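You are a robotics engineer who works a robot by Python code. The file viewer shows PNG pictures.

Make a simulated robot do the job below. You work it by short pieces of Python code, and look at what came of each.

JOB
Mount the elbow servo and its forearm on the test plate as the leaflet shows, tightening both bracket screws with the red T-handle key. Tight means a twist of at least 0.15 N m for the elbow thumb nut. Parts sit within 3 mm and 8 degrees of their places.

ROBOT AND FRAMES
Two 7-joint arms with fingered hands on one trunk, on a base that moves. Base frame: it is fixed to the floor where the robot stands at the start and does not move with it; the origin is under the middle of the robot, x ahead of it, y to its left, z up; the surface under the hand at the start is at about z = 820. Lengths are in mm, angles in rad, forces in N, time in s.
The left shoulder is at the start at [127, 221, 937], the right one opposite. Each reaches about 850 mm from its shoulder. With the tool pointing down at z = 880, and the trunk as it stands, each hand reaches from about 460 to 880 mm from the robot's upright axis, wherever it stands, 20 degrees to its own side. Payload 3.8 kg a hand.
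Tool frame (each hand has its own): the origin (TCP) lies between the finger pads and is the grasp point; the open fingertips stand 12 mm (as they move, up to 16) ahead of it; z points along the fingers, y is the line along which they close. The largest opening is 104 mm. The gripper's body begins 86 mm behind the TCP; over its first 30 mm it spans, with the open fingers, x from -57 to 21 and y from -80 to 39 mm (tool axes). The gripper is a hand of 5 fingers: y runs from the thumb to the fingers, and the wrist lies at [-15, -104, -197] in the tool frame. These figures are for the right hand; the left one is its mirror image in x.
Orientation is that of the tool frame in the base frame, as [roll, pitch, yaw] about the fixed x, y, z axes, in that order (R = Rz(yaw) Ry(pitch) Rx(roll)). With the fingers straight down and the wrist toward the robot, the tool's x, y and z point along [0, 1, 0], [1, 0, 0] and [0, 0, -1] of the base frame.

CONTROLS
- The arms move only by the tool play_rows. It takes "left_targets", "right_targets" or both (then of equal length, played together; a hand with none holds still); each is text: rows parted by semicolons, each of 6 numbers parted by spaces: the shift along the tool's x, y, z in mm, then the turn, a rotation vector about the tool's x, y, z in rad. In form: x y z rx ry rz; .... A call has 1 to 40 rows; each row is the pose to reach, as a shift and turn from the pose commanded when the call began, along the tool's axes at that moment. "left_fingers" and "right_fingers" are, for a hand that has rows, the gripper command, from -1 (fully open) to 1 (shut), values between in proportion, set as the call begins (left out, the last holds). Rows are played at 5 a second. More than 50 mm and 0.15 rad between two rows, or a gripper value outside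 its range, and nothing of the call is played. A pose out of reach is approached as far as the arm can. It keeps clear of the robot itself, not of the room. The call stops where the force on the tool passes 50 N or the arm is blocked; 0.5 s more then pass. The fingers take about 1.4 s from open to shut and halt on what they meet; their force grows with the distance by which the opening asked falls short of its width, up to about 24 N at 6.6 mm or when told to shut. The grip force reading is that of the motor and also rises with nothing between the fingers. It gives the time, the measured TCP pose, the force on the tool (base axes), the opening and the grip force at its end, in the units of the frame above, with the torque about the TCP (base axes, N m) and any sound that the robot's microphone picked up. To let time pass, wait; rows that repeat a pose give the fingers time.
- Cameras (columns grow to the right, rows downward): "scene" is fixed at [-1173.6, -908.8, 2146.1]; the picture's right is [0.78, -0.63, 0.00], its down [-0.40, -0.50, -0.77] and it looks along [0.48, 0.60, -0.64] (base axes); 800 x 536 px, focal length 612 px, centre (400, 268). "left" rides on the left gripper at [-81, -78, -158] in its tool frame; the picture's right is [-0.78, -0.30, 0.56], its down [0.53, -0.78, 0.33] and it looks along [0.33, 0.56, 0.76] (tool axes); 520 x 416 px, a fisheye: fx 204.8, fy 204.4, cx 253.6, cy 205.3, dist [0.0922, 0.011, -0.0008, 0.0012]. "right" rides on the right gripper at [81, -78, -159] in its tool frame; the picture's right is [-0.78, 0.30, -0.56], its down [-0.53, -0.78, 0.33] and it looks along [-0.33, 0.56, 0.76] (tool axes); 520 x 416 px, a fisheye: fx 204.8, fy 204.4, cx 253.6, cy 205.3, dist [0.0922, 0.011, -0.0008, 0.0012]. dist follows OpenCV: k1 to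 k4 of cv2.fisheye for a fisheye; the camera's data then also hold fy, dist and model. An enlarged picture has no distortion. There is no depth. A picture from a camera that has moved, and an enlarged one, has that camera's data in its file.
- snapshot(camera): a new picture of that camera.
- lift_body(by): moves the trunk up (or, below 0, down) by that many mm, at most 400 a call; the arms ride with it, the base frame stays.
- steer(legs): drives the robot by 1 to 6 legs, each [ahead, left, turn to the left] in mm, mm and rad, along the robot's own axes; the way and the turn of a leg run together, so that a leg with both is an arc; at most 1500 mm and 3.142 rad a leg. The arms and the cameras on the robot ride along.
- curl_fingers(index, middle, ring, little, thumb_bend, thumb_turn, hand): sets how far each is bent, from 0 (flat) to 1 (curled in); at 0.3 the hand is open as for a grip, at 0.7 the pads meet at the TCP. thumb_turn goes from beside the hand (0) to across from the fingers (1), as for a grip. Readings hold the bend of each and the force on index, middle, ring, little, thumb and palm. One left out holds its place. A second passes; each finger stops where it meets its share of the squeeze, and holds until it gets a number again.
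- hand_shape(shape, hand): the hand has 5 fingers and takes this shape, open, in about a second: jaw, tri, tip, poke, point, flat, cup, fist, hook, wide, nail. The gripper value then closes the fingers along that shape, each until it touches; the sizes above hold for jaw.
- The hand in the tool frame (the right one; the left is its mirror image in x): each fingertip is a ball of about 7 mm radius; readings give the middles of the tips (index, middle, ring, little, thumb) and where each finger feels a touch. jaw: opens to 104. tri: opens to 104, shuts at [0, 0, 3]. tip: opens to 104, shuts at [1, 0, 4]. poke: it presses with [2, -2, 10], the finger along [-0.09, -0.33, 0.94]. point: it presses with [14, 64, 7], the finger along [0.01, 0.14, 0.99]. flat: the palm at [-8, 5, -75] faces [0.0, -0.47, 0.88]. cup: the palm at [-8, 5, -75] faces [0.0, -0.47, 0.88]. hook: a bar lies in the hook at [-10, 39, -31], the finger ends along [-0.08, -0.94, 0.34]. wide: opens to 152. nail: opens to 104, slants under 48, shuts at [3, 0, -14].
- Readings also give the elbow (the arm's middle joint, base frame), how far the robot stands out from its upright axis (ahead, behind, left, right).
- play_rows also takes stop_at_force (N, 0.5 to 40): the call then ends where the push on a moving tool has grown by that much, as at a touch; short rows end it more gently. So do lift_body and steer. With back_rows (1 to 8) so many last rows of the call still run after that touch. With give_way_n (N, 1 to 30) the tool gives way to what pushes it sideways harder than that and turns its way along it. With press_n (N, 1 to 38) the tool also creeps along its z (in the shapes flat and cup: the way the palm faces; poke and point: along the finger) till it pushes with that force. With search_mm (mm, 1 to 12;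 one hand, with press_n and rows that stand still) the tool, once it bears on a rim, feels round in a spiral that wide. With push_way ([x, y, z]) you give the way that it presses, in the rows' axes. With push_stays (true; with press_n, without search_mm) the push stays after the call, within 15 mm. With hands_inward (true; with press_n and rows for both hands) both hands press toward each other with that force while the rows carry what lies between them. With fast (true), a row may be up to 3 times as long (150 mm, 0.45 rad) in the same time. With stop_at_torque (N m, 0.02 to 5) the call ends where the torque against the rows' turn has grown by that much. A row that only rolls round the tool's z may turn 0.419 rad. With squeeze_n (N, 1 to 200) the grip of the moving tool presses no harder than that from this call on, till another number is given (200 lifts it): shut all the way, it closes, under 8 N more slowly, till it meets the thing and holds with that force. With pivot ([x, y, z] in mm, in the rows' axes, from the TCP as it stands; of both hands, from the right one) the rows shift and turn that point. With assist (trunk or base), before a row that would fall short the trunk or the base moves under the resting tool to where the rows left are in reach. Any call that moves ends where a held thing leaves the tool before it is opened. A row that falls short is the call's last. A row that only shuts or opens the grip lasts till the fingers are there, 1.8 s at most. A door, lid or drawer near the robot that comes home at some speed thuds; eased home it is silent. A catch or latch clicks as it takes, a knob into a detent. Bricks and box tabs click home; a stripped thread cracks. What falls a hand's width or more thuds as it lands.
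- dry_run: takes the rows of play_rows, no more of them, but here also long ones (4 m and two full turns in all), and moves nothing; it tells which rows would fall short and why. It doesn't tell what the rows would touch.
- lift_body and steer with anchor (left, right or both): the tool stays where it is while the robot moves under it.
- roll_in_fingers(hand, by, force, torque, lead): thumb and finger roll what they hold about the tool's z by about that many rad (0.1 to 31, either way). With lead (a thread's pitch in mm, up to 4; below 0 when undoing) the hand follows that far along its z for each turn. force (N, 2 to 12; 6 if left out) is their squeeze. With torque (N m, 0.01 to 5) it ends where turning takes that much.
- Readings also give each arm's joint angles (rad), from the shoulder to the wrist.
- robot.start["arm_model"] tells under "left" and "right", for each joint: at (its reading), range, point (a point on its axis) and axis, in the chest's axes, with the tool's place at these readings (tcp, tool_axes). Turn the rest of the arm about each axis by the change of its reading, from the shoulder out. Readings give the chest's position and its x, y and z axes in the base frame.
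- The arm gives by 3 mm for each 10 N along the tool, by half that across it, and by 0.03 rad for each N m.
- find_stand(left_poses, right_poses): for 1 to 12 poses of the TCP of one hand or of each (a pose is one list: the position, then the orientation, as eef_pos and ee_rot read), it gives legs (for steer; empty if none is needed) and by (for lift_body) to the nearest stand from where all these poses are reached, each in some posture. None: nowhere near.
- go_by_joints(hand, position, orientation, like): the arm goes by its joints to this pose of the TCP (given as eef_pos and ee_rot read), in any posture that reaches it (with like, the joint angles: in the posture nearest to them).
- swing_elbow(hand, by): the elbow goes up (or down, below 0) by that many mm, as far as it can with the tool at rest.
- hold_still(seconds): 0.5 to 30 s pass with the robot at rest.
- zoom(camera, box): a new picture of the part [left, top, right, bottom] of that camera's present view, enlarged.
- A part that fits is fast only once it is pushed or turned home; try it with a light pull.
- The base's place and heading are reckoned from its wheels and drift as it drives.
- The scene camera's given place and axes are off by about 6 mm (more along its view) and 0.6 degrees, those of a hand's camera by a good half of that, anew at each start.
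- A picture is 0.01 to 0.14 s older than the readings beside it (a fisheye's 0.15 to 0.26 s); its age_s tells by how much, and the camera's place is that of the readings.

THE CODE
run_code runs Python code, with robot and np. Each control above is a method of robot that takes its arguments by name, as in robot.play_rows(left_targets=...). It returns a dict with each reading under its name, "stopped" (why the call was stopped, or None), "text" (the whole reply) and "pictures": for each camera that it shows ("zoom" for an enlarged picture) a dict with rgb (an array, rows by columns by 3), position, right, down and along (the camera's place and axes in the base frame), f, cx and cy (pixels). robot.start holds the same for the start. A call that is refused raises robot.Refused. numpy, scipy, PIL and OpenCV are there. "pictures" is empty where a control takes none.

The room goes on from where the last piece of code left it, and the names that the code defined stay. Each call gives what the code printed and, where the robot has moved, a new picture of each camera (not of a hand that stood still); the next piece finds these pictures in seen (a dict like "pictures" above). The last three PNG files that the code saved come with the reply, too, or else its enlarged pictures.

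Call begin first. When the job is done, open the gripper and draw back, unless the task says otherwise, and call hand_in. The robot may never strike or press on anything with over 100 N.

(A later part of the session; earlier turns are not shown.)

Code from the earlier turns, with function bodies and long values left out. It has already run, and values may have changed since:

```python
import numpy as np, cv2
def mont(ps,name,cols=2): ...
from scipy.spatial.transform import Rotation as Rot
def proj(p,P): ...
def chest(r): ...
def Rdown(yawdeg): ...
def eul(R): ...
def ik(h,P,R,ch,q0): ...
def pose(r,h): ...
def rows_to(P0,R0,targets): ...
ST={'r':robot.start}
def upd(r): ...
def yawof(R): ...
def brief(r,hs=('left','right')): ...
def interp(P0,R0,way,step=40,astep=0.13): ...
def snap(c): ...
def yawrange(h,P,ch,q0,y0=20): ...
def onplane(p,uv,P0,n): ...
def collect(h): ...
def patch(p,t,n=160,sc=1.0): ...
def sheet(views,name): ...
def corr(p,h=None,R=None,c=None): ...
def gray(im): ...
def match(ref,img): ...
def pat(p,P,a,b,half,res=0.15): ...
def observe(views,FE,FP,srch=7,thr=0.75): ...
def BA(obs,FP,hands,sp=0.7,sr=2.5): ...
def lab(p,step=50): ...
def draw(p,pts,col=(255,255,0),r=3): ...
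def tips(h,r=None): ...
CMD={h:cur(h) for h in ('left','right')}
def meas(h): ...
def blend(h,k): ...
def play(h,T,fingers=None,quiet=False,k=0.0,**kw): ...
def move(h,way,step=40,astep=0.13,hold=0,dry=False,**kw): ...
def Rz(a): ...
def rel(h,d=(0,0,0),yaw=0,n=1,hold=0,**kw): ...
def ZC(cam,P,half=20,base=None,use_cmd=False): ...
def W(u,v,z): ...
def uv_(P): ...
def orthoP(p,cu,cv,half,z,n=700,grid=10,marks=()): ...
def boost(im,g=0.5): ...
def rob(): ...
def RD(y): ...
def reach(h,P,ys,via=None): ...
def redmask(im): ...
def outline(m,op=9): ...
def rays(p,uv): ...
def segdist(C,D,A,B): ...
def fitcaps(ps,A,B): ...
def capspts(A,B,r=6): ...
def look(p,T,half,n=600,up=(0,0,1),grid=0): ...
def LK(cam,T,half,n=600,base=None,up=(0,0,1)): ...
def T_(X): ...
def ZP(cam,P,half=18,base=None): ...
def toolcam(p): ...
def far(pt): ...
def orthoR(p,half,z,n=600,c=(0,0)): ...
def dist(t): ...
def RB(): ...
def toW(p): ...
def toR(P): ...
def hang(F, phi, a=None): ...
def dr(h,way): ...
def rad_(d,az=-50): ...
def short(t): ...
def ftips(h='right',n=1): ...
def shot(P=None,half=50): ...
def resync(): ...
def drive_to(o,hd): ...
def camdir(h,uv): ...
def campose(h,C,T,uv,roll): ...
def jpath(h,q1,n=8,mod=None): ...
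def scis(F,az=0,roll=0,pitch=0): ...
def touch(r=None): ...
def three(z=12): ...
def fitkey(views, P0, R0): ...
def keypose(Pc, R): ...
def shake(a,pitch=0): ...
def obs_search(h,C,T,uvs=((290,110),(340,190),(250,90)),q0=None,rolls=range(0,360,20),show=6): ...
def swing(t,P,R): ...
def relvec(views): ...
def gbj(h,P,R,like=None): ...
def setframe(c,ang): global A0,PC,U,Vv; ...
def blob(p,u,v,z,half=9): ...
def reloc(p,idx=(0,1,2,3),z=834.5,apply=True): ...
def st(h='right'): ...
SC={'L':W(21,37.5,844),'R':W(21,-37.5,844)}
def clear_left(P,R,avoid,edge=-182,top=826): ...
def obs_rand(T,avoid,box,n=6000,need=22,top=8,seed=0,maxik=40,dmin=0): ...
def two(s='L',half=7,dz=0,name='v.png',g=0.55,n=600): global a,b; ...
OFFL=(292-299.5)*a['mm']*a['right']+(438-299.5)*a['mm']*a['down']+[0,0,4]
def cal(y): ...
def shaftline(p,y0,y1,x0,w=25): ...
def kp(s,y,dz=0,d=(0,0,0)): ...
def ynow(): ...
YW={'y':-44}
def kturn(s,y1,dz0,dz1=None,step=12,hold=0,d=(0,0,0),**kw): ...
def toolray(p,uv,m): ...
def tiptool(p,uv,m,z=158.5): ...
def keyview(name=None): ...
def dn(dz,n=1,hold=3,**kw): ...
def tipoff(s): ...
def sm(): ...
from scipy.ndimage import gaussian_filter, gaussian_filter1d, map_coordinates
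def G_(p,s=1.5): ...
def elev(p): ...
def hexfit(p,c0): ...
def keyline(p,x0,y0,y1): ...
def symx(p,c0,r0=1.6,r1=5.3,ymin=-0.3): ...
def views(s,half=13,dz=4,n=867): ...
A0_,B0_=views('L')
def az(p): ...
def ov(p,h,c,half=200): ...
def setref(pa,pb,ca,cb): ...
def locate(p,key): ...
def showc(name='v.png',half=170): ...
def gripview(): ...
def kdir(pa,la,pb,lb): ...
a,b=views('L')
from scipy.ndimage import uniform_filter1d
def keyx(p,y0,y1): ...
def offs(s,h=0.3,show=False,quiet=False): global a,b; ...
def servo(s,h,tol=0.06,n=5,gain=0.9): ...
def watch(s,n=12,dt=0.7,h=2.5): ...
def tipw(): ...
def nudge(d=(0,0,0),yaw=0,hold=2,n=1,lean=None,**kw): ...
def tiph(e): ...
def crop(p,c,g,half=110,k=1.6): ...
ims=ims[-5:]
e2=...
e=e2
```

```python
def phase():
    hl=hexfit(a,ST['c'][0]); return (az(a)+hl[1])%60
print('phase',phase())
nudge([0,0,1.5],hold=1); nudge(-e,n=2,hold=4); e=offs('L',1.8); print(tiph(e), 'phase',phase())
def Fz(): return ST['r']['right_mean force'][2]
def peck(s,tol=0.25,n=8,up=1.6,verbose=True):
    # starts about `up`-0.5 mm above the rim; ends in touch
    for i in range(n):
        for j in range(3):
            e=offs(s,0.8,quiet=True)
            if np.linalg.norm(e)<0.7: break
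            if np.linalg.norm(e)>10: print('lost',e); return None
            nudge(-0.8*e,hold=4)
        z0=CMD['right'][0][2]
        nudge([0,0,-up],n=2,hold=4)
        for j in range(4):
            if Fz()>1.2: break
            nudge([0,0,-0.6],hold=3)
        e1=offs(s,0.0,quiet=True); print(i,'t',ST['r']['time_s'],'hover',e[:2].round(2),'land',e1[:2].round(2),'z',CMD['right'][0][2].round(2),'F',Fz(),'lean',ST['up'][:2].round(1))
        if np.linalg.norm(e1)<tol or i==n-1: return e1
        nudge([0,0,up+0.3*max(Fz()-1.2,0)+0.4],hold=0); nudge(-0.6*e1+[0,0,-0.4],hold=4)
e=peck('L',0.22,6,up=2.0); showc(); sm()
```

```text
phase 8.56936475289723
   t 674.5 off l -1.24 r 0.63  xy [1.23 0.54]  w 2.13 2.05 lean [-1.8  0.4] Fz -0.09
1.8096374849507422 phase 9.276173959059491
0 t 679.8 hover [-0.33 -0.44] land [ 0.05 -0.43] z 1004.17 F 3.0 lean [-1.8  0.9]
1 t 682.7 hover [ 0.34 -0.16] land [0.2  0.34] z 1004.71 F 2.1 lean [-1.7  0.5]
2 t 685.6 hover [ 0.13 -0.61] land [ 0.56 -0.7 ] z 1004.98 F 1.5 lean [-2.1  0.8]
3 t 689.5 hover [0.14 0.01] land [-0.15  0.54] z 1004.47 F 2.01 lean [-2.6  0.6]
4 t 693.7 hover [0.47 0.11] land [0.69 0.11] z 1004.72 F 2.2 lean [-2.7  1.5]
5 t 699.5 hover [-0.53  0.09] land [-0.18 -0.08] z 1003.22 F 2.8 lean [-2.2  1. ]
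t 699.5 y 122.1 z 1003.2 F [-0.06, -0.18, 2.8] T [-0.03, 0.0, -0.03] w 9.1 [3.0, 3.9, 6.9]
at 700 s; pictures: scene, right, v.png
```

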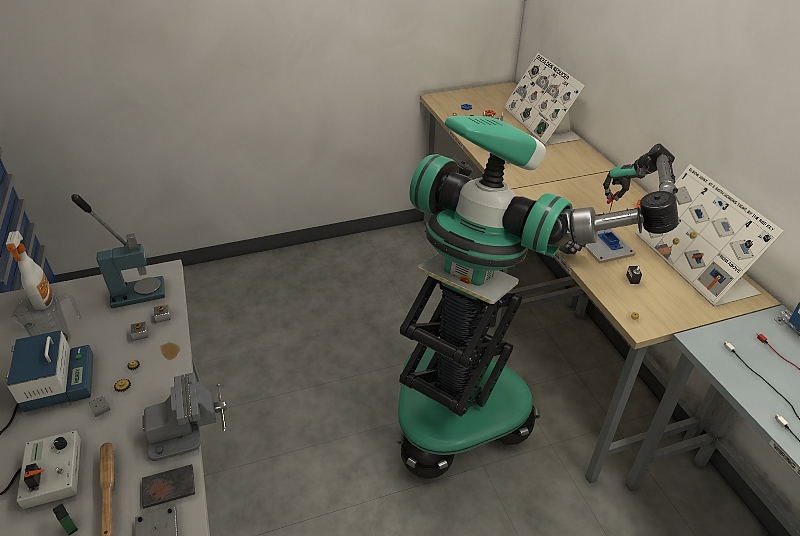

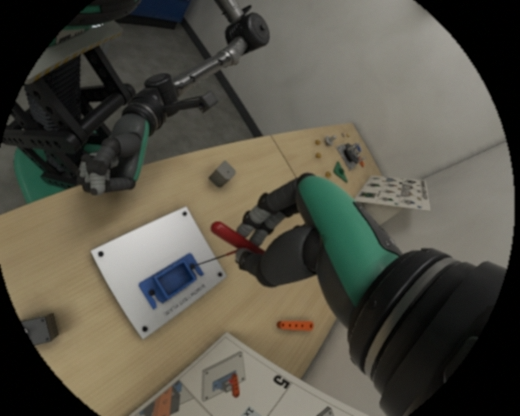

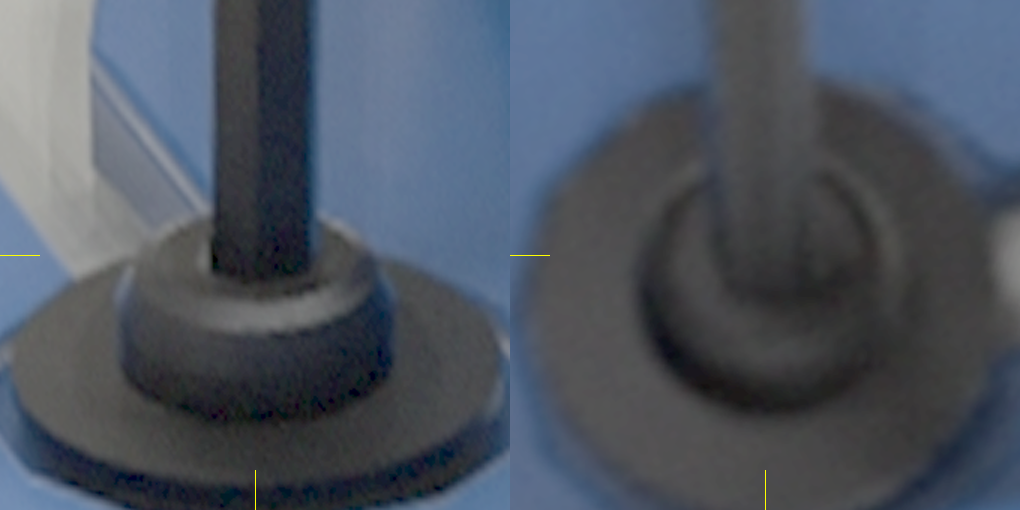

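```python
def lean(s):
    global a,b
    a,b=views(s); ca=locate(a,'a')
    la=keyline(a,keyx(a,100,350),20,ca[1]-2.0/a['mm']); lb=keyline(b,keyx(b,100,300),20,400)
    ea=(np.polyval(la[0],ca[1])-ca[0])*a['mm']; ang=abs((az(a)-az(b)+90)%180-90)
    up=kdir(a,la,b,lb)*155; ST['c']=(ca,np.array([np.polyval(lb[0],593),593.]))
    print('   off l %.2f lean %s (views %d deg apart) w %.2f %.2f'%(ea,up[:2].round(1),ang,la[2],lb[2]))
    return up,ang,ea
def twist(deg,press=4,tq=0.08,step=5,d=(0,0,0),hold=1,**kw):
    y0=YW['y']; R0=meas('right')[1]; u0=ST['up'].copy()
    r=nudge(d,yaw=deg,n=int(np.ceil(abs(deg)/step)),hold=hold,press_n=press,stop_at_torque=tq,**kw)
    rv=Rot.from_matrix(meas('right')[1]@R0.T).as_rotvec(); got=np.degrees(rv[2])
    if r.get('stopped'): YW['y']=y0+got; ST['up']=Rz(got)@u0
    sm(); return r
r=twist(-30); print([l for l in r['text'].split('\n') if not l.startswith(('time_s','left_','right_','trunk','robot x','stands','chest'))])
lean('L'); showc()
```

```text
t 701.1 y 92.1 z 1003.6 F [-0.6, 0.4, 3.4] T [0.03, -0.01, 0.0] w 9.1 [2.9, 4.3, 7.2]  
["right joints allow a turn about the tool's z of: [3.316, -2.443]"]
   off l -0.05 lean [-2.9  3.7] (views 64 deg apart) w 2.25 1.94
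at 701 s; pictures: scene, right, v.png
```

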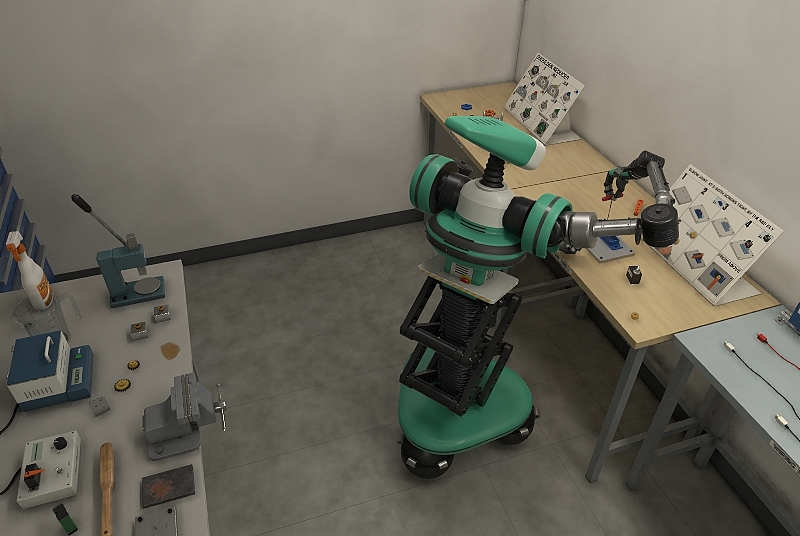

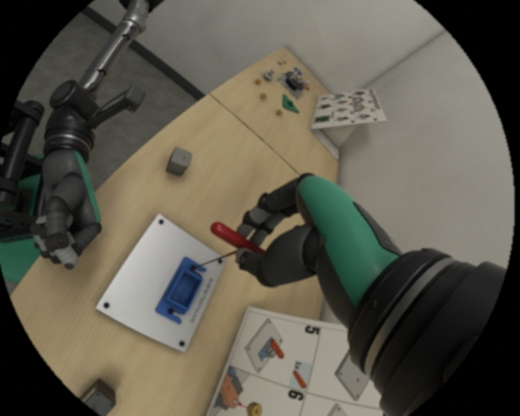

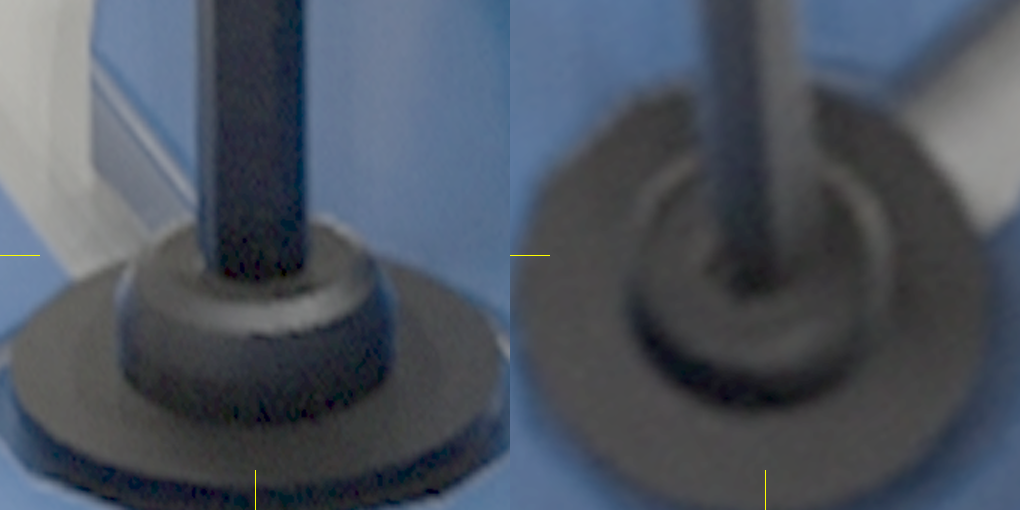

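```python
def relean(s,gain=0.6):
    up,ang,ea=lean(s)
    if ang>25 and np.linalg.norm(up[:2])<15: ST['up']=up
    else:
        rt=a['right']; ST['up']=ST['up']+rt*((up-ST['up'])@rt)
    return ea
def stroke(s,yend,press=4,tq=0.08,inc=40):
    while YW['y']>yend+1:
        ea=relean(s)
        if abs(ea)>0.4: print('tip is off'); return 'off'
        c=-0.5*ST['up']*[1,1,0]; ST['up']=ST['up']
        r=twist(-min(inc,YW['y']-yend),press,tq,d=c); ST['up']=ST['up']+c
        if r.get('stopped'): return 'stopped'
    relean(s); return 'end'
print(stroke('L',-28)); showc()
print([l for l in ST['r']['text'].split('\n') if 'allow' in l])
```

```text
off l -0.05 lean [-2.8  3.6] (views 64 deg apart) w 2.25 1.96
t 703.1 y 52.1 z 1003.6 F [0.5, -0.5, 1.7] T [-0.06, 0.0, 0.05] w 9.2 [2.7, 4.4, 7.2]  
   off l 0.20 lean [3.5 4.4] (views 24 deg apart) w 2.22 1.95
t 705.2 y 12.1 z 1002.8 F [-0.2, -0.3, 2.3] T [0.02, -0.01, 0.03] w 9.2 [2.8, 4.2, 7.4]  
   off l 0.29 lean [0.  5.8] (views 14 deg apart) w 1.99 1.82
t 707.2 y -27.9 z 1002.7 F [0.0, -0.6, 5.5] T [0.0, 0.02, 0.0] w 9.2 [3.0, 4.7, 8.0]  
   off l 0.19 lean [ 3.6 -3.6] (views 54 deg apart) w 2.24 1.80
end
["right joints allow a turn about the tool's z of: [0.873, -4.014]"]
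at 707 s; pictures: scene, right, v.png
```

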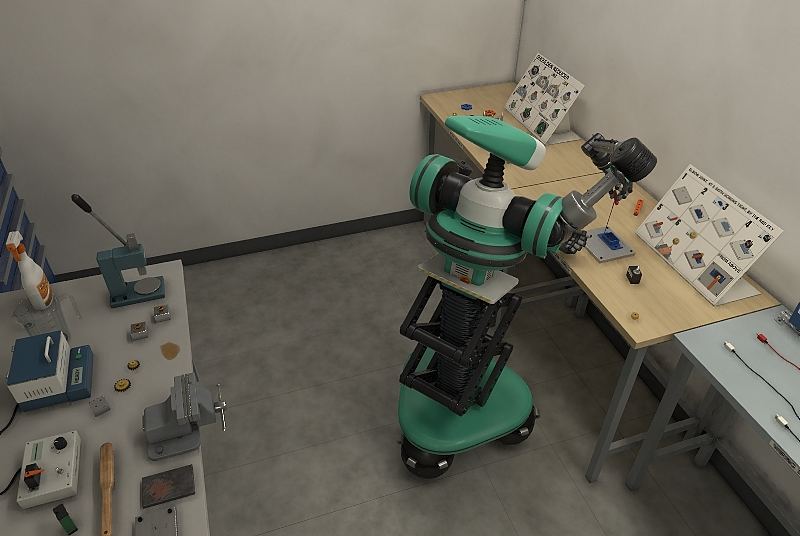

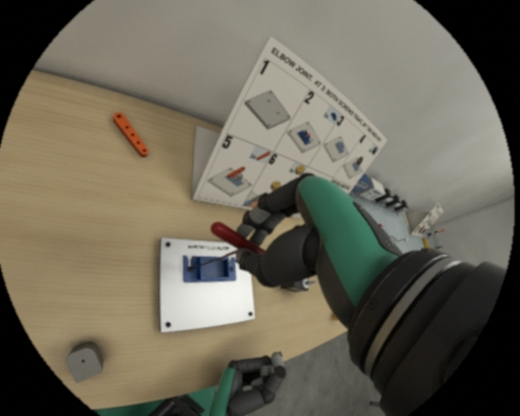

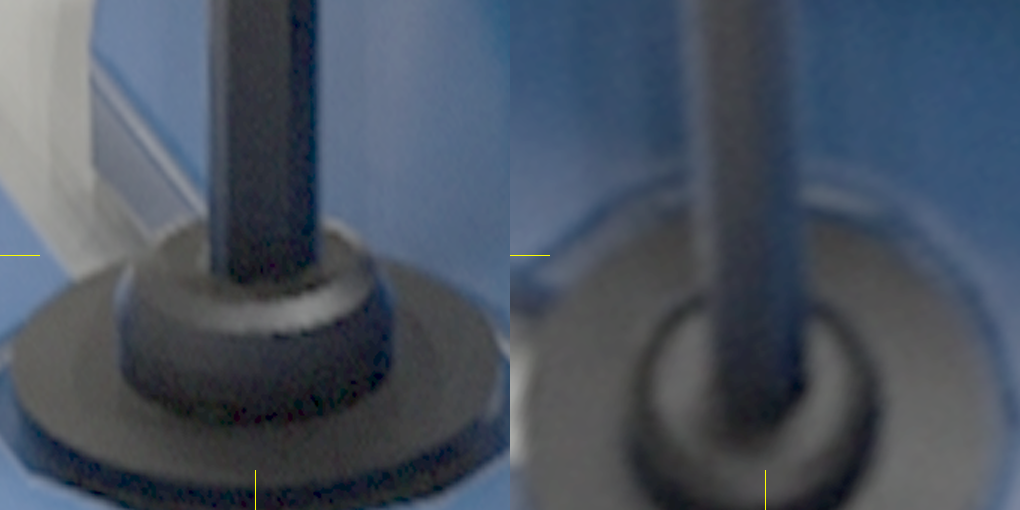

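```python
def pshift(p0,p,box,m=70):
    f=lambda q: (np.log(G_(q,2)+8)-gaussian_filter(np.log(G_(q,2)+8),15)).astype(np.float32)
    x0,y0,x1,y1=map(int,box); t=f(p0)[y0:y1,x0:x1]; I=cv2.copyMakeBorder(f(p),m,m,m,m,cv2.BORDER_CONSTANT,value=0)[y0:y1+2*m,x0:x1+2*m]
    S=cv2.matchTemplate(I,t,cv2.TM_CCOEFF_NORMED); j,i=np.unravel_index(np.argmax(S),S.shape); sub=lambda a,b,c_: 0.5*(a-c_)/(a-2*b+c_)
    return np.array([i+sub(*S[j,i-1:i+2])-m,j+sub(*S[j-1:j+2,i])-m]),S.max()
def sunk(p,p0=None):
    p0=p0 or A0_
    h=pshift(p0,p,(290,580,480,670)); f=pshift(p0,p,(250,665,520,712)); s=pshift(p0,p,(130,380,300,520)); c=pshift(p0,p,(470,240,580,380))
    ref=(s[0][1]+c[0][1])/2
    print('head',h,'flange',f,'bracket',s,c,'sunk mm',round((h[0][1]-ref)*p['mm']/0.88,3),round((f[0][1]-ref)*p['mm']/0.88,3))
sunk(a)
mont([boost(A0_['rgb'],0.5)[300:800,120:640],boost(a['rgb'],0.5)[300:800,120:640]],'v.png')
```

```text
head (array([-2.93,  1.41]), np.float32(0.96124506)) flange (array([-3.21,  0.93]), np.float32(0.9886502)) bracket (array([-2.83,  1.14]), np.float32(0.9191918)) (array([-2.67,  1.6 ]), np.float32(0.8913666)) sunk mm 0.001 -0.015
at 707 s; pictures: v.png
```

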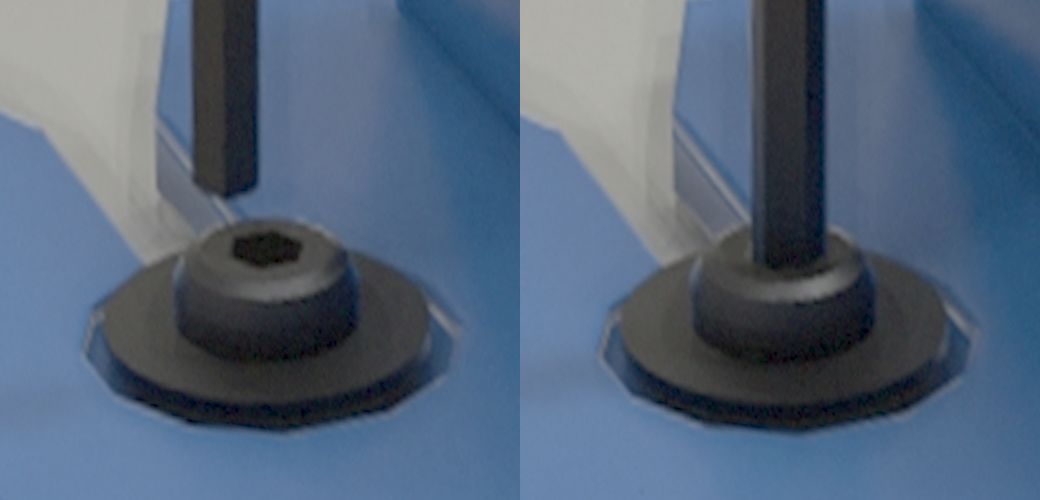

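```python
for i in range(4):
    nudge([0,0,0.8],hold=3); up,ang,ea=lean('L'); sm()
nudge([0,0,3.5],hold=4); a,b=views('L'); ST['c']=(locate(a,'a'),ST['c'][1]); hl=hexfit(a,ST['c'][0]); print('phase',(az(a)+hl[1])%60,hl[2],hl[3]); sunk(a)
mont([boost(a['rgb'],0.5)[200:800,100:700],boost(b['rgb'],0.6)[267:867,130:730]],'v.png')
```

```text
off l 0.27 lean [ 3.3 -1.9] (views 53 deg apart) w 2.22 1.81
t 708.0 y -27.9 z 1003.5 F [0.0, -0.19, 3.71] T [0.0, 0.01, -0.01] w 9.2 [3.0, 4.2, 7.5]  
   off l 0.31 lean [ 3.5 -1.6] (views 53 deg apart) w 2.23 1.82
t 708.9 y -27.9 z 1004.3 F [-0.13, 0.25, 3.28] T [0.05, 0.0, 0.01] w 9.2 [3.0, 4.2, 7.5]  
   off l 0.30 lean [ 3.4 -1.8] (views 53 deg apart) w 2.23 1.81
t 709.8 y -27.9 z 1005.1 F [-0.44, 0.07, 1.7] T [0.01, 0.03, -0.02] w 9.2 [3.0, 3.8, 6.9]  
   off l 0.19 lean [ 2.9 -1.7] (views 53 deg apart) w 2.23 1.81
t 710.7 y -27.9 z 1005.9 F [-0.27, 0.02, -0.32] T [0.0, 0.02, -0.02] w 9.4 [2.8, 3.6, 6.5]  
phase 7.258759052587948 1.0496394644309548 -18.221591297786805
head (array([4.66, 1.75]), np.float32(0.95969117)) flange (array([4.08, 1.37]), np.float32(0.98543674)) bracket (array([4.45, 1.61]), np.float32(0.9212903)) (array([6.6 , 2.14]), np.float32(0.47050595)) sunk mm -0.004 -0.017
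at 712 s; pictures: scene, right, v.png
```

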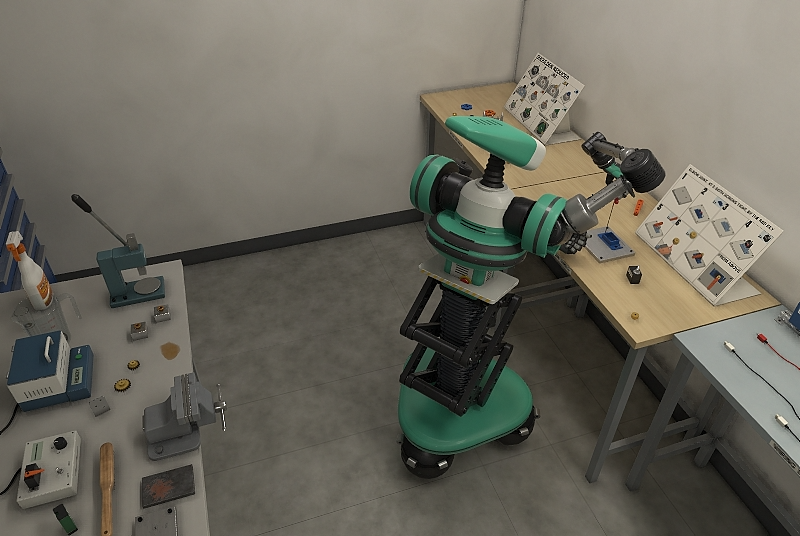

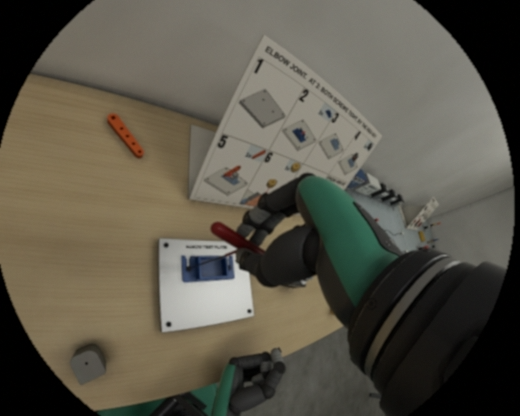

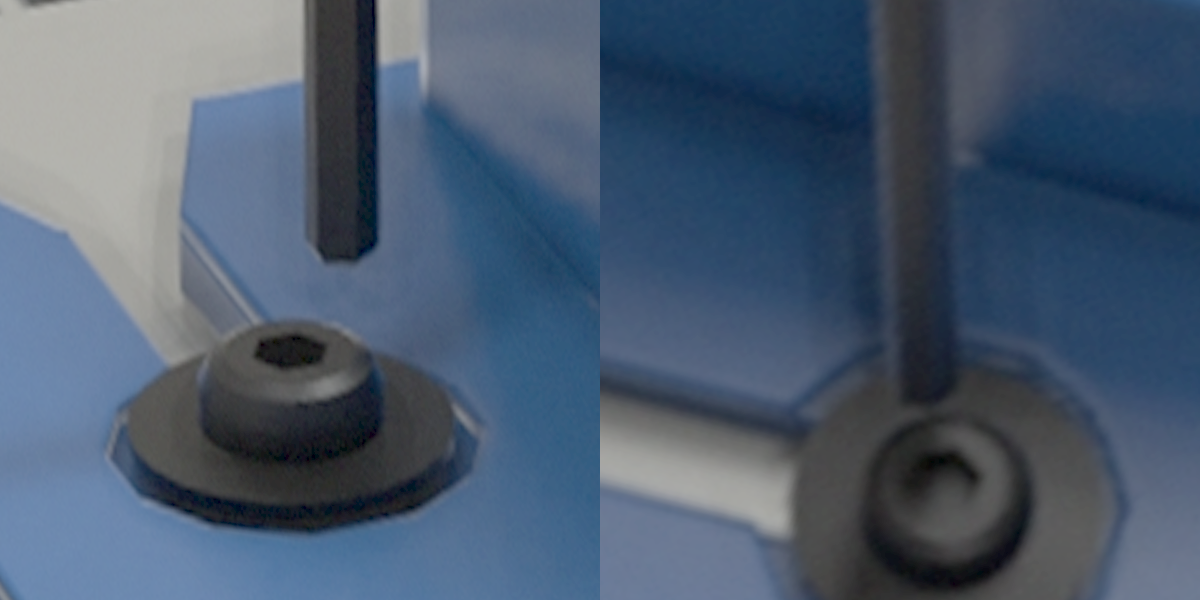

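```python
p=snap('left'); T=SC['L']+OFFL
print([proj(p,T+[0,0,z]).round(0) for z in (0,50,112,155)])
try:
    q=LK('left',T+[0,0,115],14,500); mont([p,q],'v.png')
except Exception as ex: print(ex); mont([p],'v.png',1)
```

```text
[array([215.,  36.]), array([263.,  37.]), array([331.,  44.]), array([380.,  54.])]
at 712 s; pictures: v.png
```

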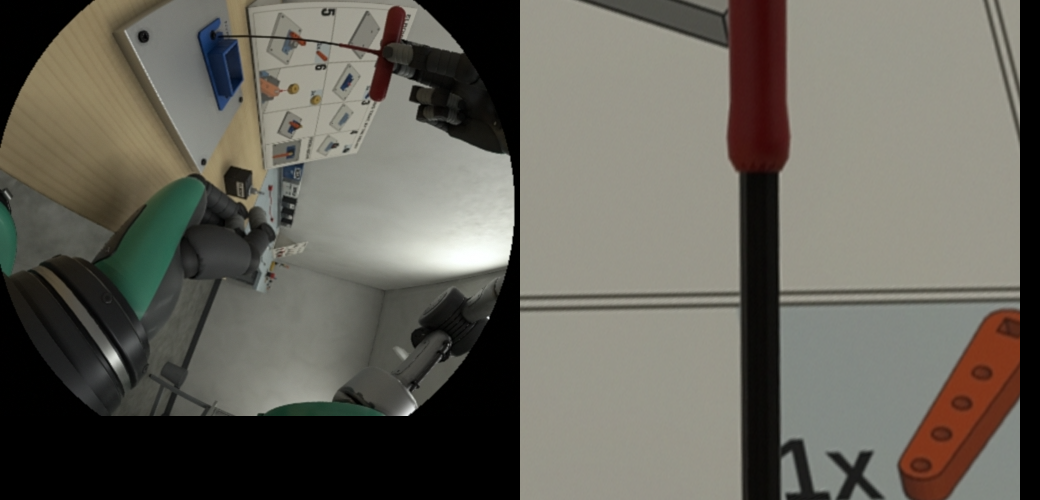

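```python
up,ang,ea=lean('L'); ST['up']=up
nudge([0,0,14],n=2,hold=0)
nudge(yaw=120.7-YW['y'],n=14,hold=3); sm()
def slv(s,dz=116,ref=None):
    q=LK('left',SC[s]+OFFL+[0,0,dz],16,640); im=q['rgb'].astype(float)
    red=gaussian_filter((im[...,0]-im[...,1])/(im[...,0]+im[...,1]+10),1.0)
    x=int(np.argmax(uniform_filter1d(red[10:60].mean(0),50))); col=red[:,x-10:x+11].mean(1); th=0.5*np.median(col[10:60])
    j=60
    while j<len(col)-1 and col[j]>th: j+=1
    y=j-(th-col[j])/(col[j-1]-col[j]+1e-9)
    if ref is None: return q,x,y
    q0,x0,y0,h0=ref
    f=lambda q: gaussian_filter(G_(q,1),1)-gaussian_filter(G_(q,1),12)
    t=f(q0)[80:560,80:560].copy(); I=f(q); t[:,max(0,x0-80-70):x0-80+70]=0; I[:,max(0,x-70):x+70]=0
    S=cv2.matchTemplate(I.astype(np.float32),t.astype(np.float32),cv2.TM_CCORR); jj,ii=np.unravel_index(np.argmax(S),S.shape)
    sub=lambda a,b,c_: 0.5*(a-c_)/(a-2*b+c_)
    sy=jj-80+(sub(*S[jj-1:jj+2,ii]) if 0<jj<S.shape[0]-1 else 0)
    return h0-((y-sy)-y0)*q['mm']
a,b=views('L'); e=offs('L',8); print(e)
mont([cv2.resize(boost(p['rgb'],0.5),(520,520)) for p in (a,b)],'v.png')
```

```text
off l 1.81 lean [3.  1.8] (views 53 deg apart) w 2.15 1.84
t 716.1 y 120.7 z 1023.4 F [-0.07, -0.06, -0.7] T [-0.01, -0.01, -0.02] w 9.4 [2.7, 3.3, 6.0]  
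   t 716.1 off l 5.16 r 1.98  xy [-1.7  -5.49]  w 2.28 2.23 lean [-1.6  0.8] Fz -0.7
[-1.7  -5.49  0.  ]
at 716 s; pictures: scene, right, v.png
```

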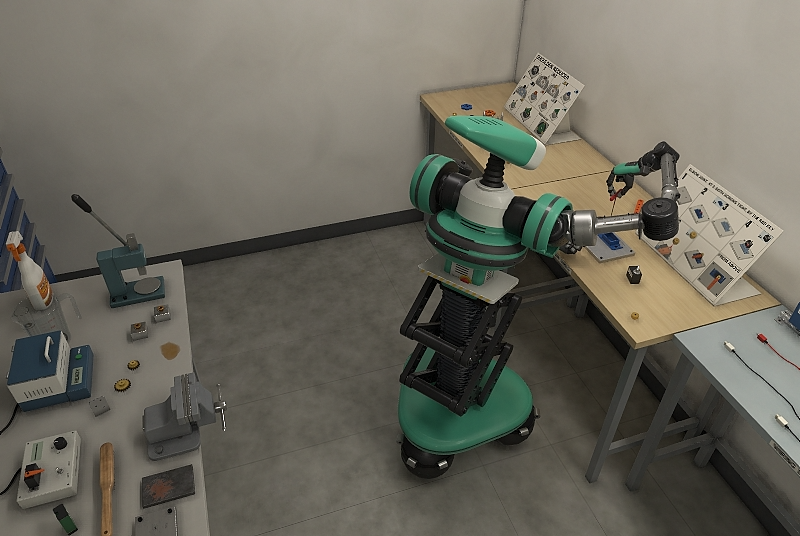

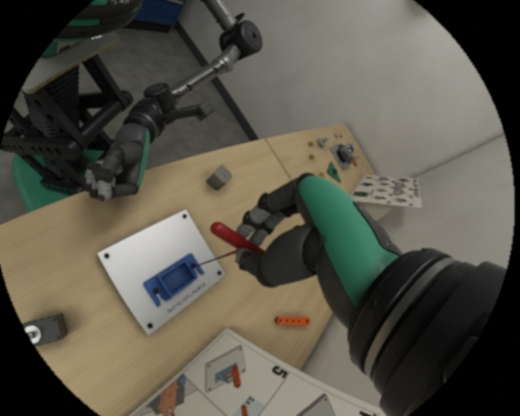

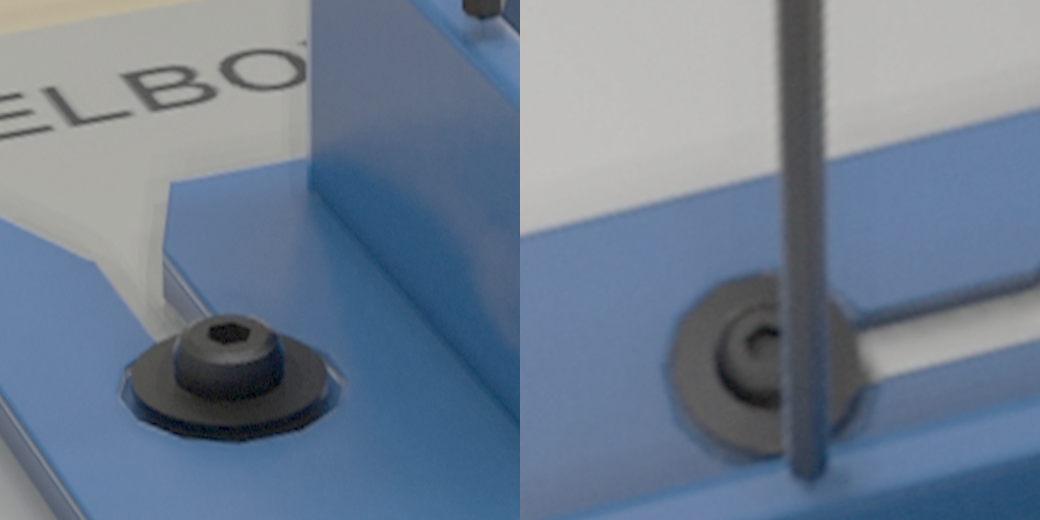

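```python
e=np.r_[np.linalg.solve(np.array([a['right'][:2],b['right'][:2]]),[12.5,2.1]),0]; print(e)
ST['up']=np.array([-1.6,0.8,155.])
nudge(-e,n=2,hold=1); nudge([0,0,-13],n=2,hold=5)
e=offs('L',4); h=tiph(e); print('h',h)
nudge(-e+[0,0,-(h-2.6)],hold=5); e=offs('L',2.6); h=tiph(e); print('h',h,CMD['right'][0])
q,x,y=slv('L'); SREF=(q,x,y,h); print(x,y,slv('L',ref=SREF))
P,R=meas('right'); g=LK('left',P+R@[0,0,0],50,510)
showc('v.png'); mont([cv2.resize(q['rgb'],(510,510)),g],'k.png')
```

```text
[ -6.1  -11.43   0.  ]
   t 718.6 off l 0.00 r 0.10  xy [ 0.07 -0.07]  w 2.16 2.07 lean [-0.2  2. ] Fz -0.15
h 2.851663684923793
   t 719.9 off l 0.00 r 0.11  xy [ 0.08 -0.08]  w 2.15 2.07 lean [-0.3  2.1] Fz -0.16
h 2.8969147109215148 [ 518.78    0.03 1010.15]
268 248.43574031176996 2.8976327173959735
at 720 s; pictures: scene, right, v.png, k.png
```

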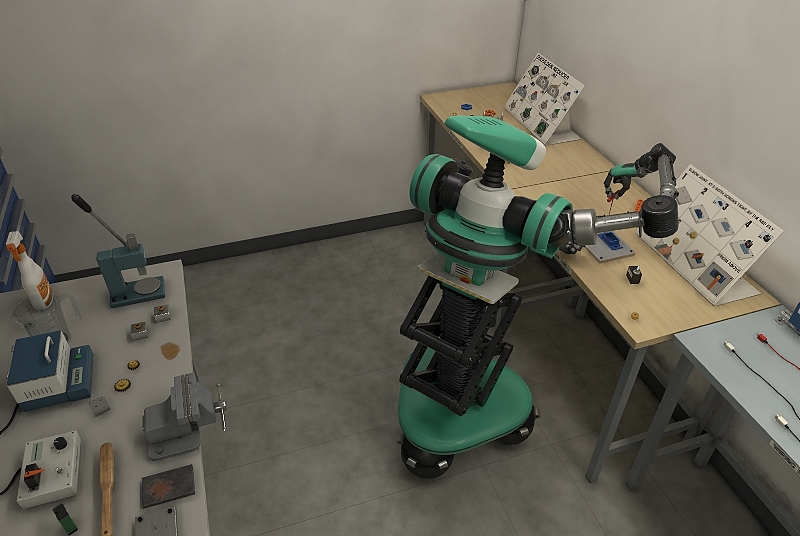

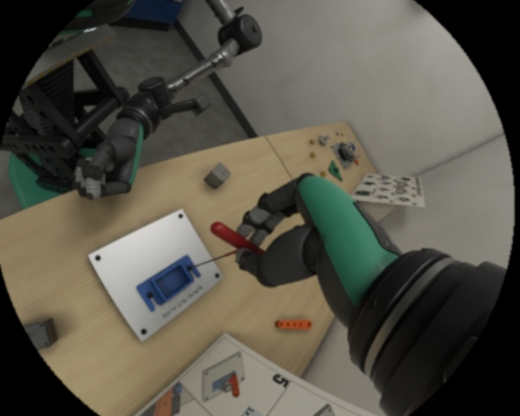

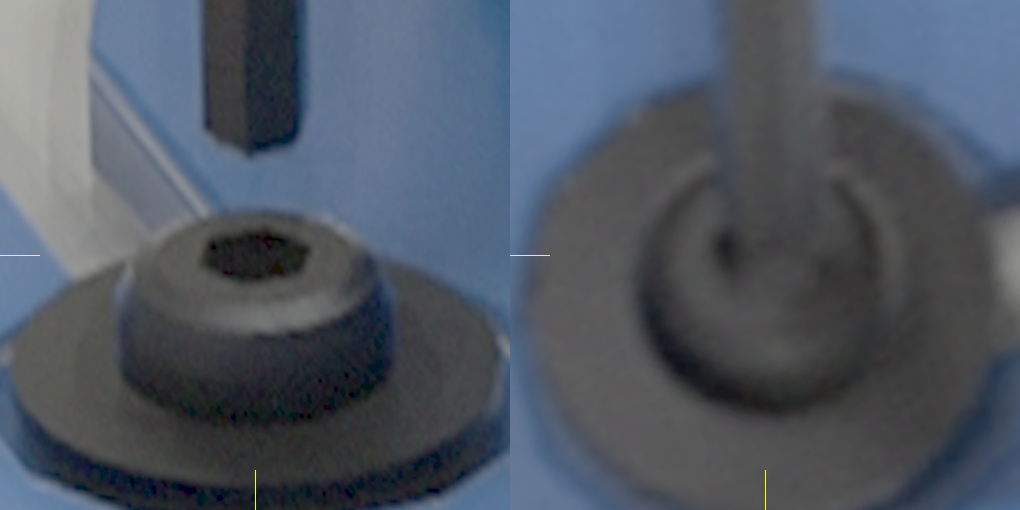

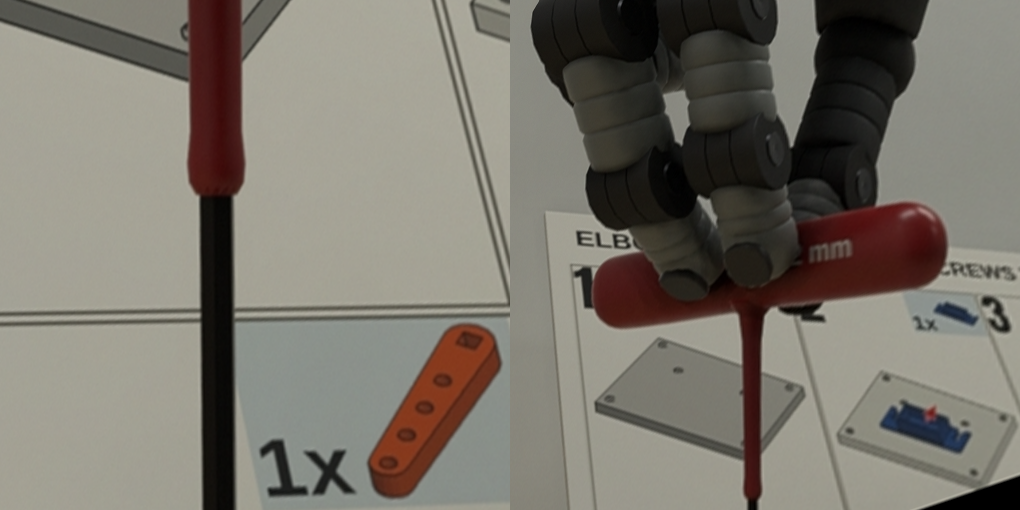

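```python
def look3(s,h=0.0):
    e=offs(s,h,quiet=True); hh=slv(s,ref=SREF); r=ST['r']
    print('t',r['time_s'],'z %.2f'%CMD['right'][0][2],'e',e[:2].round(2),'h %.2f'%hh,'F',r.get('right_mean force',r['right_force'])[2],'lean',ST['up'][:2].round(1),'w',r['right_grip_width'],r['right_finger forces'][4],r.get('heard') or '')
    return e,hh
for dz in [1.2,0.8,0.6,0.6,0.6,0.6,0.7,0.7,0.7,0.7]:
    nudge([0,0,-dz],hold=4); e,hh=look3('L')
    if Fz()>7 or (Fz()>1 and np.linalg.norm(e)>0.5): break
showc()
```

```text
t 721.0 z 1008.95 e [ 0.39 -0.16] h 1.36 F -0.36 lean [-0.3  1.7] w 9.4 6.0 
t 722.1 z 1008.15 e [-0.04  0.41] h 0.90 F -0.49 lean [-0.2  1.7] w 9.4 5.9 
t 723.2 z 1007.55 e [-0.12 -0.25] h 0.23 F -0.28 lean [-0.2  2.2] w 9.4 6.0 
t 724.3 z 1006.95 e [-0.14 -0.25] h 0.23 F 0.05 lean [-0.2  2.3] w 9.4 6.0 
t 725.4 z 1006.35 e [-0.14 -0.25] h 0.22 F 0.1 lean [-0.1  2.2] w 9.4 6.0 
t 726.5 z 1005.75 e [-0.01  0.32] h -1.36 F -0.25 lean [-0.8  2.1] w 9.4 6.0 
t 727.6 z 1005.05 e [0.01 0.29] h -1.40 F 0.5 lean [-0.5  2.3] w 9.4 6.1 
t 728.7 z 1004.35 e [0.01 0.28] h -1.41 F 0.69 lean [-0.8  1.4] w 9.4 6.3 
t 729.8 z 1003.65 e [0.05 0.27] h -1.45 F 2.77 lean [-0.1  2.2] w 9.4 6.7 
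t 730.9 z 1002.95 e [0.05 0.29] h -1.50 F 4.75 lean [-0.1  2.3] w 9.5 7.5
at 731 s; pictures: scene, right, v.png
```

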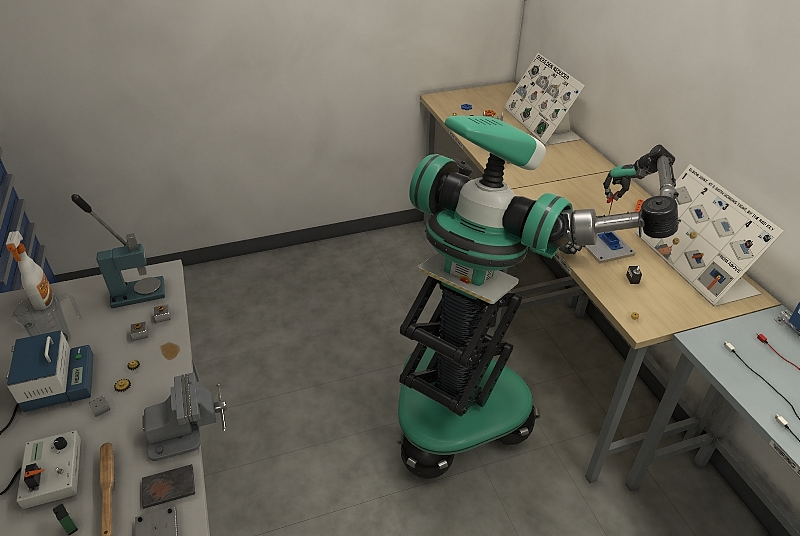

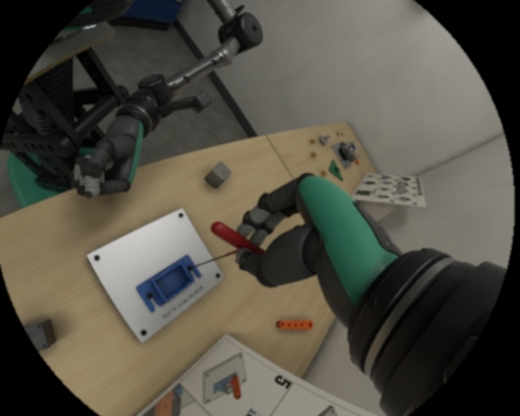

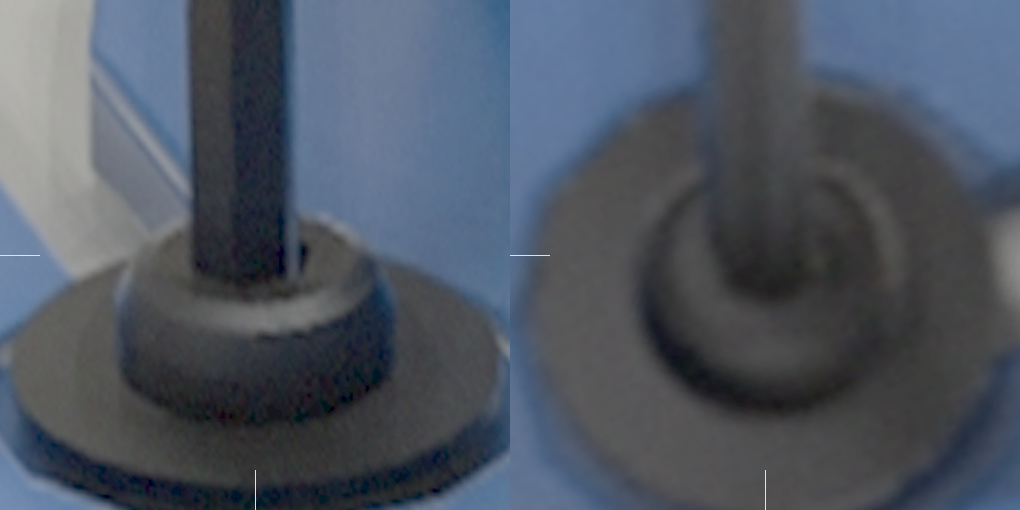

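```python
nudge([0,0,-0.5],hold=5,squeeze_n=12); e,hh=look3('L'); sm()
for i in range(4):
    if Fz()>7.5: break
    nudge([0,0,-0.7],hold=4); e,hh=look3('L')
for i in range(4):
    nudge(yaw=-10,n=3,hold=3); sm(); up,ang,ea=lean('L'); print('   h %.2f'%slv('L',ref=SREF)); 
sunk(a)
P,R=meas('right'); g=LK('left',P+R@[0,0,0],50,510); showc('v.png'); mont([g],'k.png',1)
```

```text
t 732.2 z 1002.45 e [0.05 0.28] h -1.54 F 4.54 lean [-0.2  2.2] w 8.7 11.0 
t 732.2 y 120.7 z 1002.4 F [0.03, -0.05, 4.54] T [0.0, 0.05, 0.02] w 8.7 [5.2, 5.6, 11.0]  
t 733.3 z 1001.75 e [0.03 0.3 ] h -1.54 F 6.24 lean [-1.  2.] w 9.1 11.4 
t 734.4 z 1001.05 e [0.03 0.3 ] h -1.59 F 6.52 lean [-1.   2.2] w 7.7 11.6 
t 735.5 z 1000.35 e [0.06 0.28] h -1.64 F 8.3 lean [-1.3  3.3] w 7.5 12.0 
t 736.8 y 110.7 z 1000.3 F [-0.01, 0.12, 7.48] T [-0.03, -0.01, 0.03] w 7.5 [4.7, 6.5, 11.8]  
   off l -0.25 lean [-0.7  4. ] (views 83 deg apart) w 2.21 2.07
   h -1.68
t 738.1 y 100.7 z 1000.3 F [-0.21, 0.06, 7.77] T [-0.03, -0.02, 0.01] w 7.8 [4.8, 6.4, 11.9]  
   off l -0.27 lean [1.  4.2] (views 73 deg apart) w 2.24 2.00
   h -1.64
t 739.6 y 90.7 z 1000.3 F [0.53, 0.59, 8.0] T [0.02, 0.03, 0.06] w 8.3 [5.5, 6.4, 12.3]  
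   off l -0.10 lean [2.4 5.2] (views 63 deg apart) w 2.19 1.89
   h -1.63
t 740.9 y 80.7 z 1000.3 F [0.06, 0.19, 7.95] T [-0.02, 0.0, -0.01] w 8.3 [5.5, 6.2, 12.3]  
   off l -0.18 lean [2.5 4.3] (views 53 deg apart) w 2.07 1.94
   h -1.62
head (array([5.23, 1.74]), np.float32(0.974667)) flange (array([5.94, 0.6 ]), np.float32(0.97935647)) bracket (array([ 6.27, -0.18]), np.float32(0.9346001)) (array([6.51, 0.42]), np.float32(0.96134377)) sunk mm 0.055 0.016
at 741 s; pictures: scene, right, v.png, k.png
```

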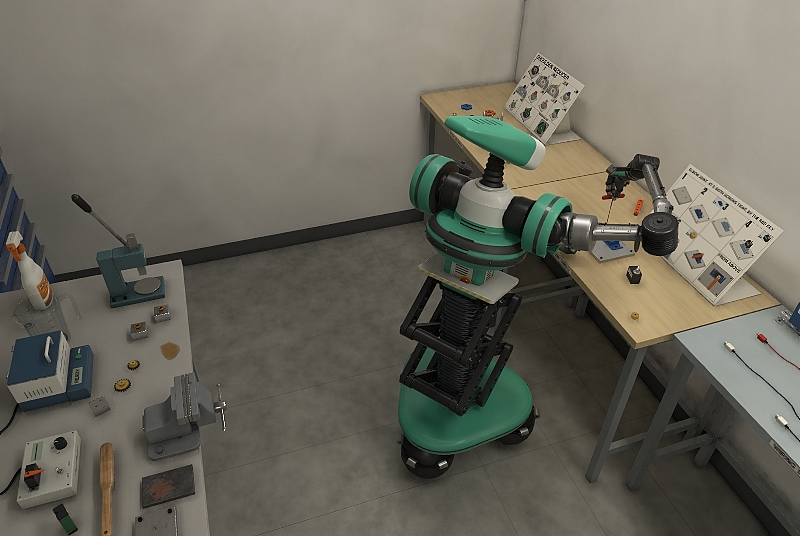

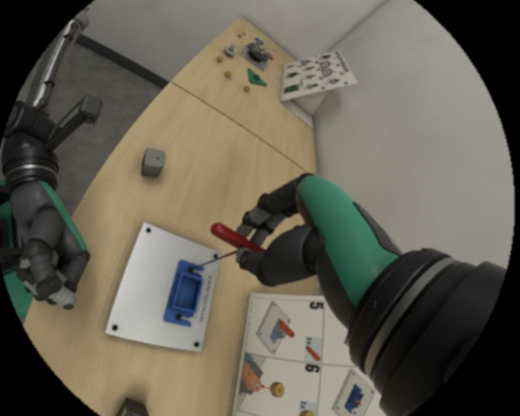

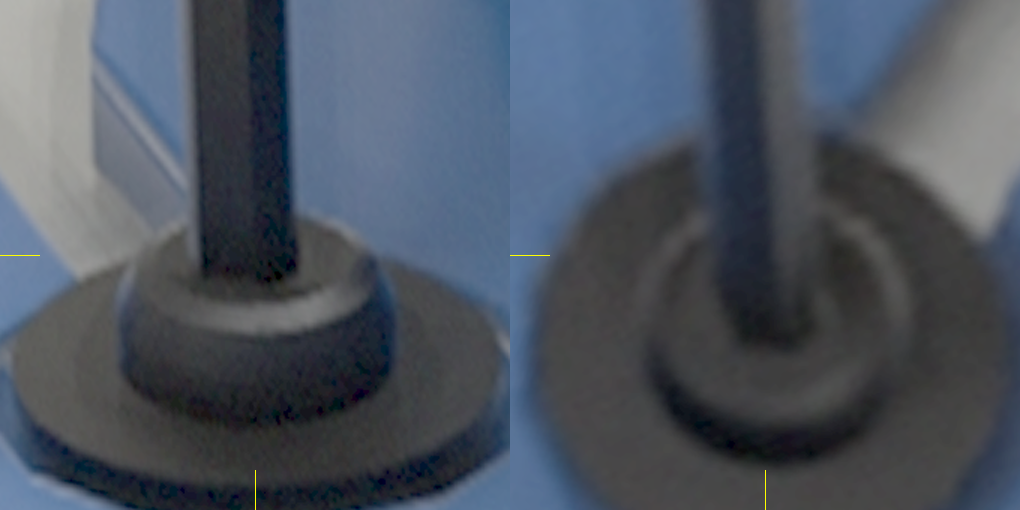

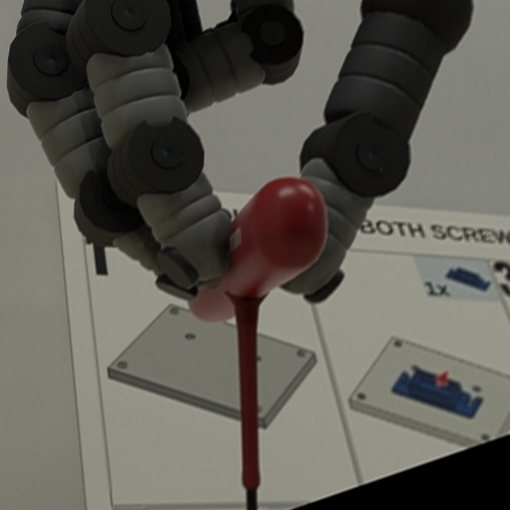

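```python
def sunk(p,p0=None,pr=True):
    p0=p0 or A0_
    h=pshift(p0,p,(290,580,480,670)); f=pshift(p0,p,(250,665,520,712)); s=pshift(p0,p,(130,380,300,520)); c=pshift(p0,p,(470,240,580,380))
    ref=(s[0][1]+c[0][1])/2 if c[1]>0.8 else s[0][1]+0.2
    return round((h[0][1]-ref)*p['mm']/0.88,3),round((f[0][1]-ref)*p['mm']/0.88,3)
def step(s,deg,F=7.5,**kw):
    ea=relean(s); c=-0.5*ST['up']*[1,1,0]; c[2]=np.clip((Fz()-F)*0.25,-0.5,0.8)
    r=nudge(c,yaw=-deg,n=max(2,int(np.ceil(deg/4))),hold=3,**kw); ST['up']=ST['up']+c*[1,1,0]; sm()
    a_=views(s)[0]; print('   h %.2f'%slv(s,ref=SREF),'sunk',sunk(a_))
    return r
for i in range(4): step('L',20)
relean('L')
P,R=meas('right'); g=LK('left',P+R@[0,0,0],50,510); showc('v.png'); mont([g],'k.png',1)
```

```text
off l -0.18 lean [2.6 4.2] (views 53 deg apart) w 2.07 1.92
t 742.6 y 60.7 z 1000.5 F [-0.21, 0.27, 7.56] T [-0.04, -0.01, -0.01] w 8.3 [5.5, 6.2, 11.8]  
   h -1.66 sunk (np.float64(0.082), np.float64(0.031))
   off l -0.27 lean [3.1 0.4] (views 34 deg apart) w 2.11 1.87
t 744.6 y 40.7 z 1000.5 F [-0.21, 0.05, 5.6] T [0.03, 0.01, 0.01] w 8.3 [5.3, 5.9, 11.1]  
   h -1.67 sunk (np.float64(0.093), np.float64(0.032))
   off l -0.19 lean [1.9 0.4] (views 14 deg apart) w 2.25 2.01
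t 746.4 y 20.7 z 1000.0 F [0.04, -0.09, 7.84] T [-0.02, -0.03, 0.02] w 9.4 [5.3, 5.8, 11.3]  
   h -1.65 sunk (np.float64(0.137), np.float64(0.049))
   off l -0.00 lean [-12.7  13.7] (views 3 deg apart) w 2.08 1.89
t 748.4 y 0.7 z 1000.1 F [0.15, 0.01, 8.24] T [-0.03, -0.01, -0.01] w 10.1 [5.4, 6.1, 11.7]  
   h -1.71 sunk (np.float64(0.113), np.float64(0.0))
   off l -0.06 lean [-1.2  2.8] (views 24 deg apart) w 2.08 1.82
at 748 s; pictures: scene, right, v.png, k.png
```

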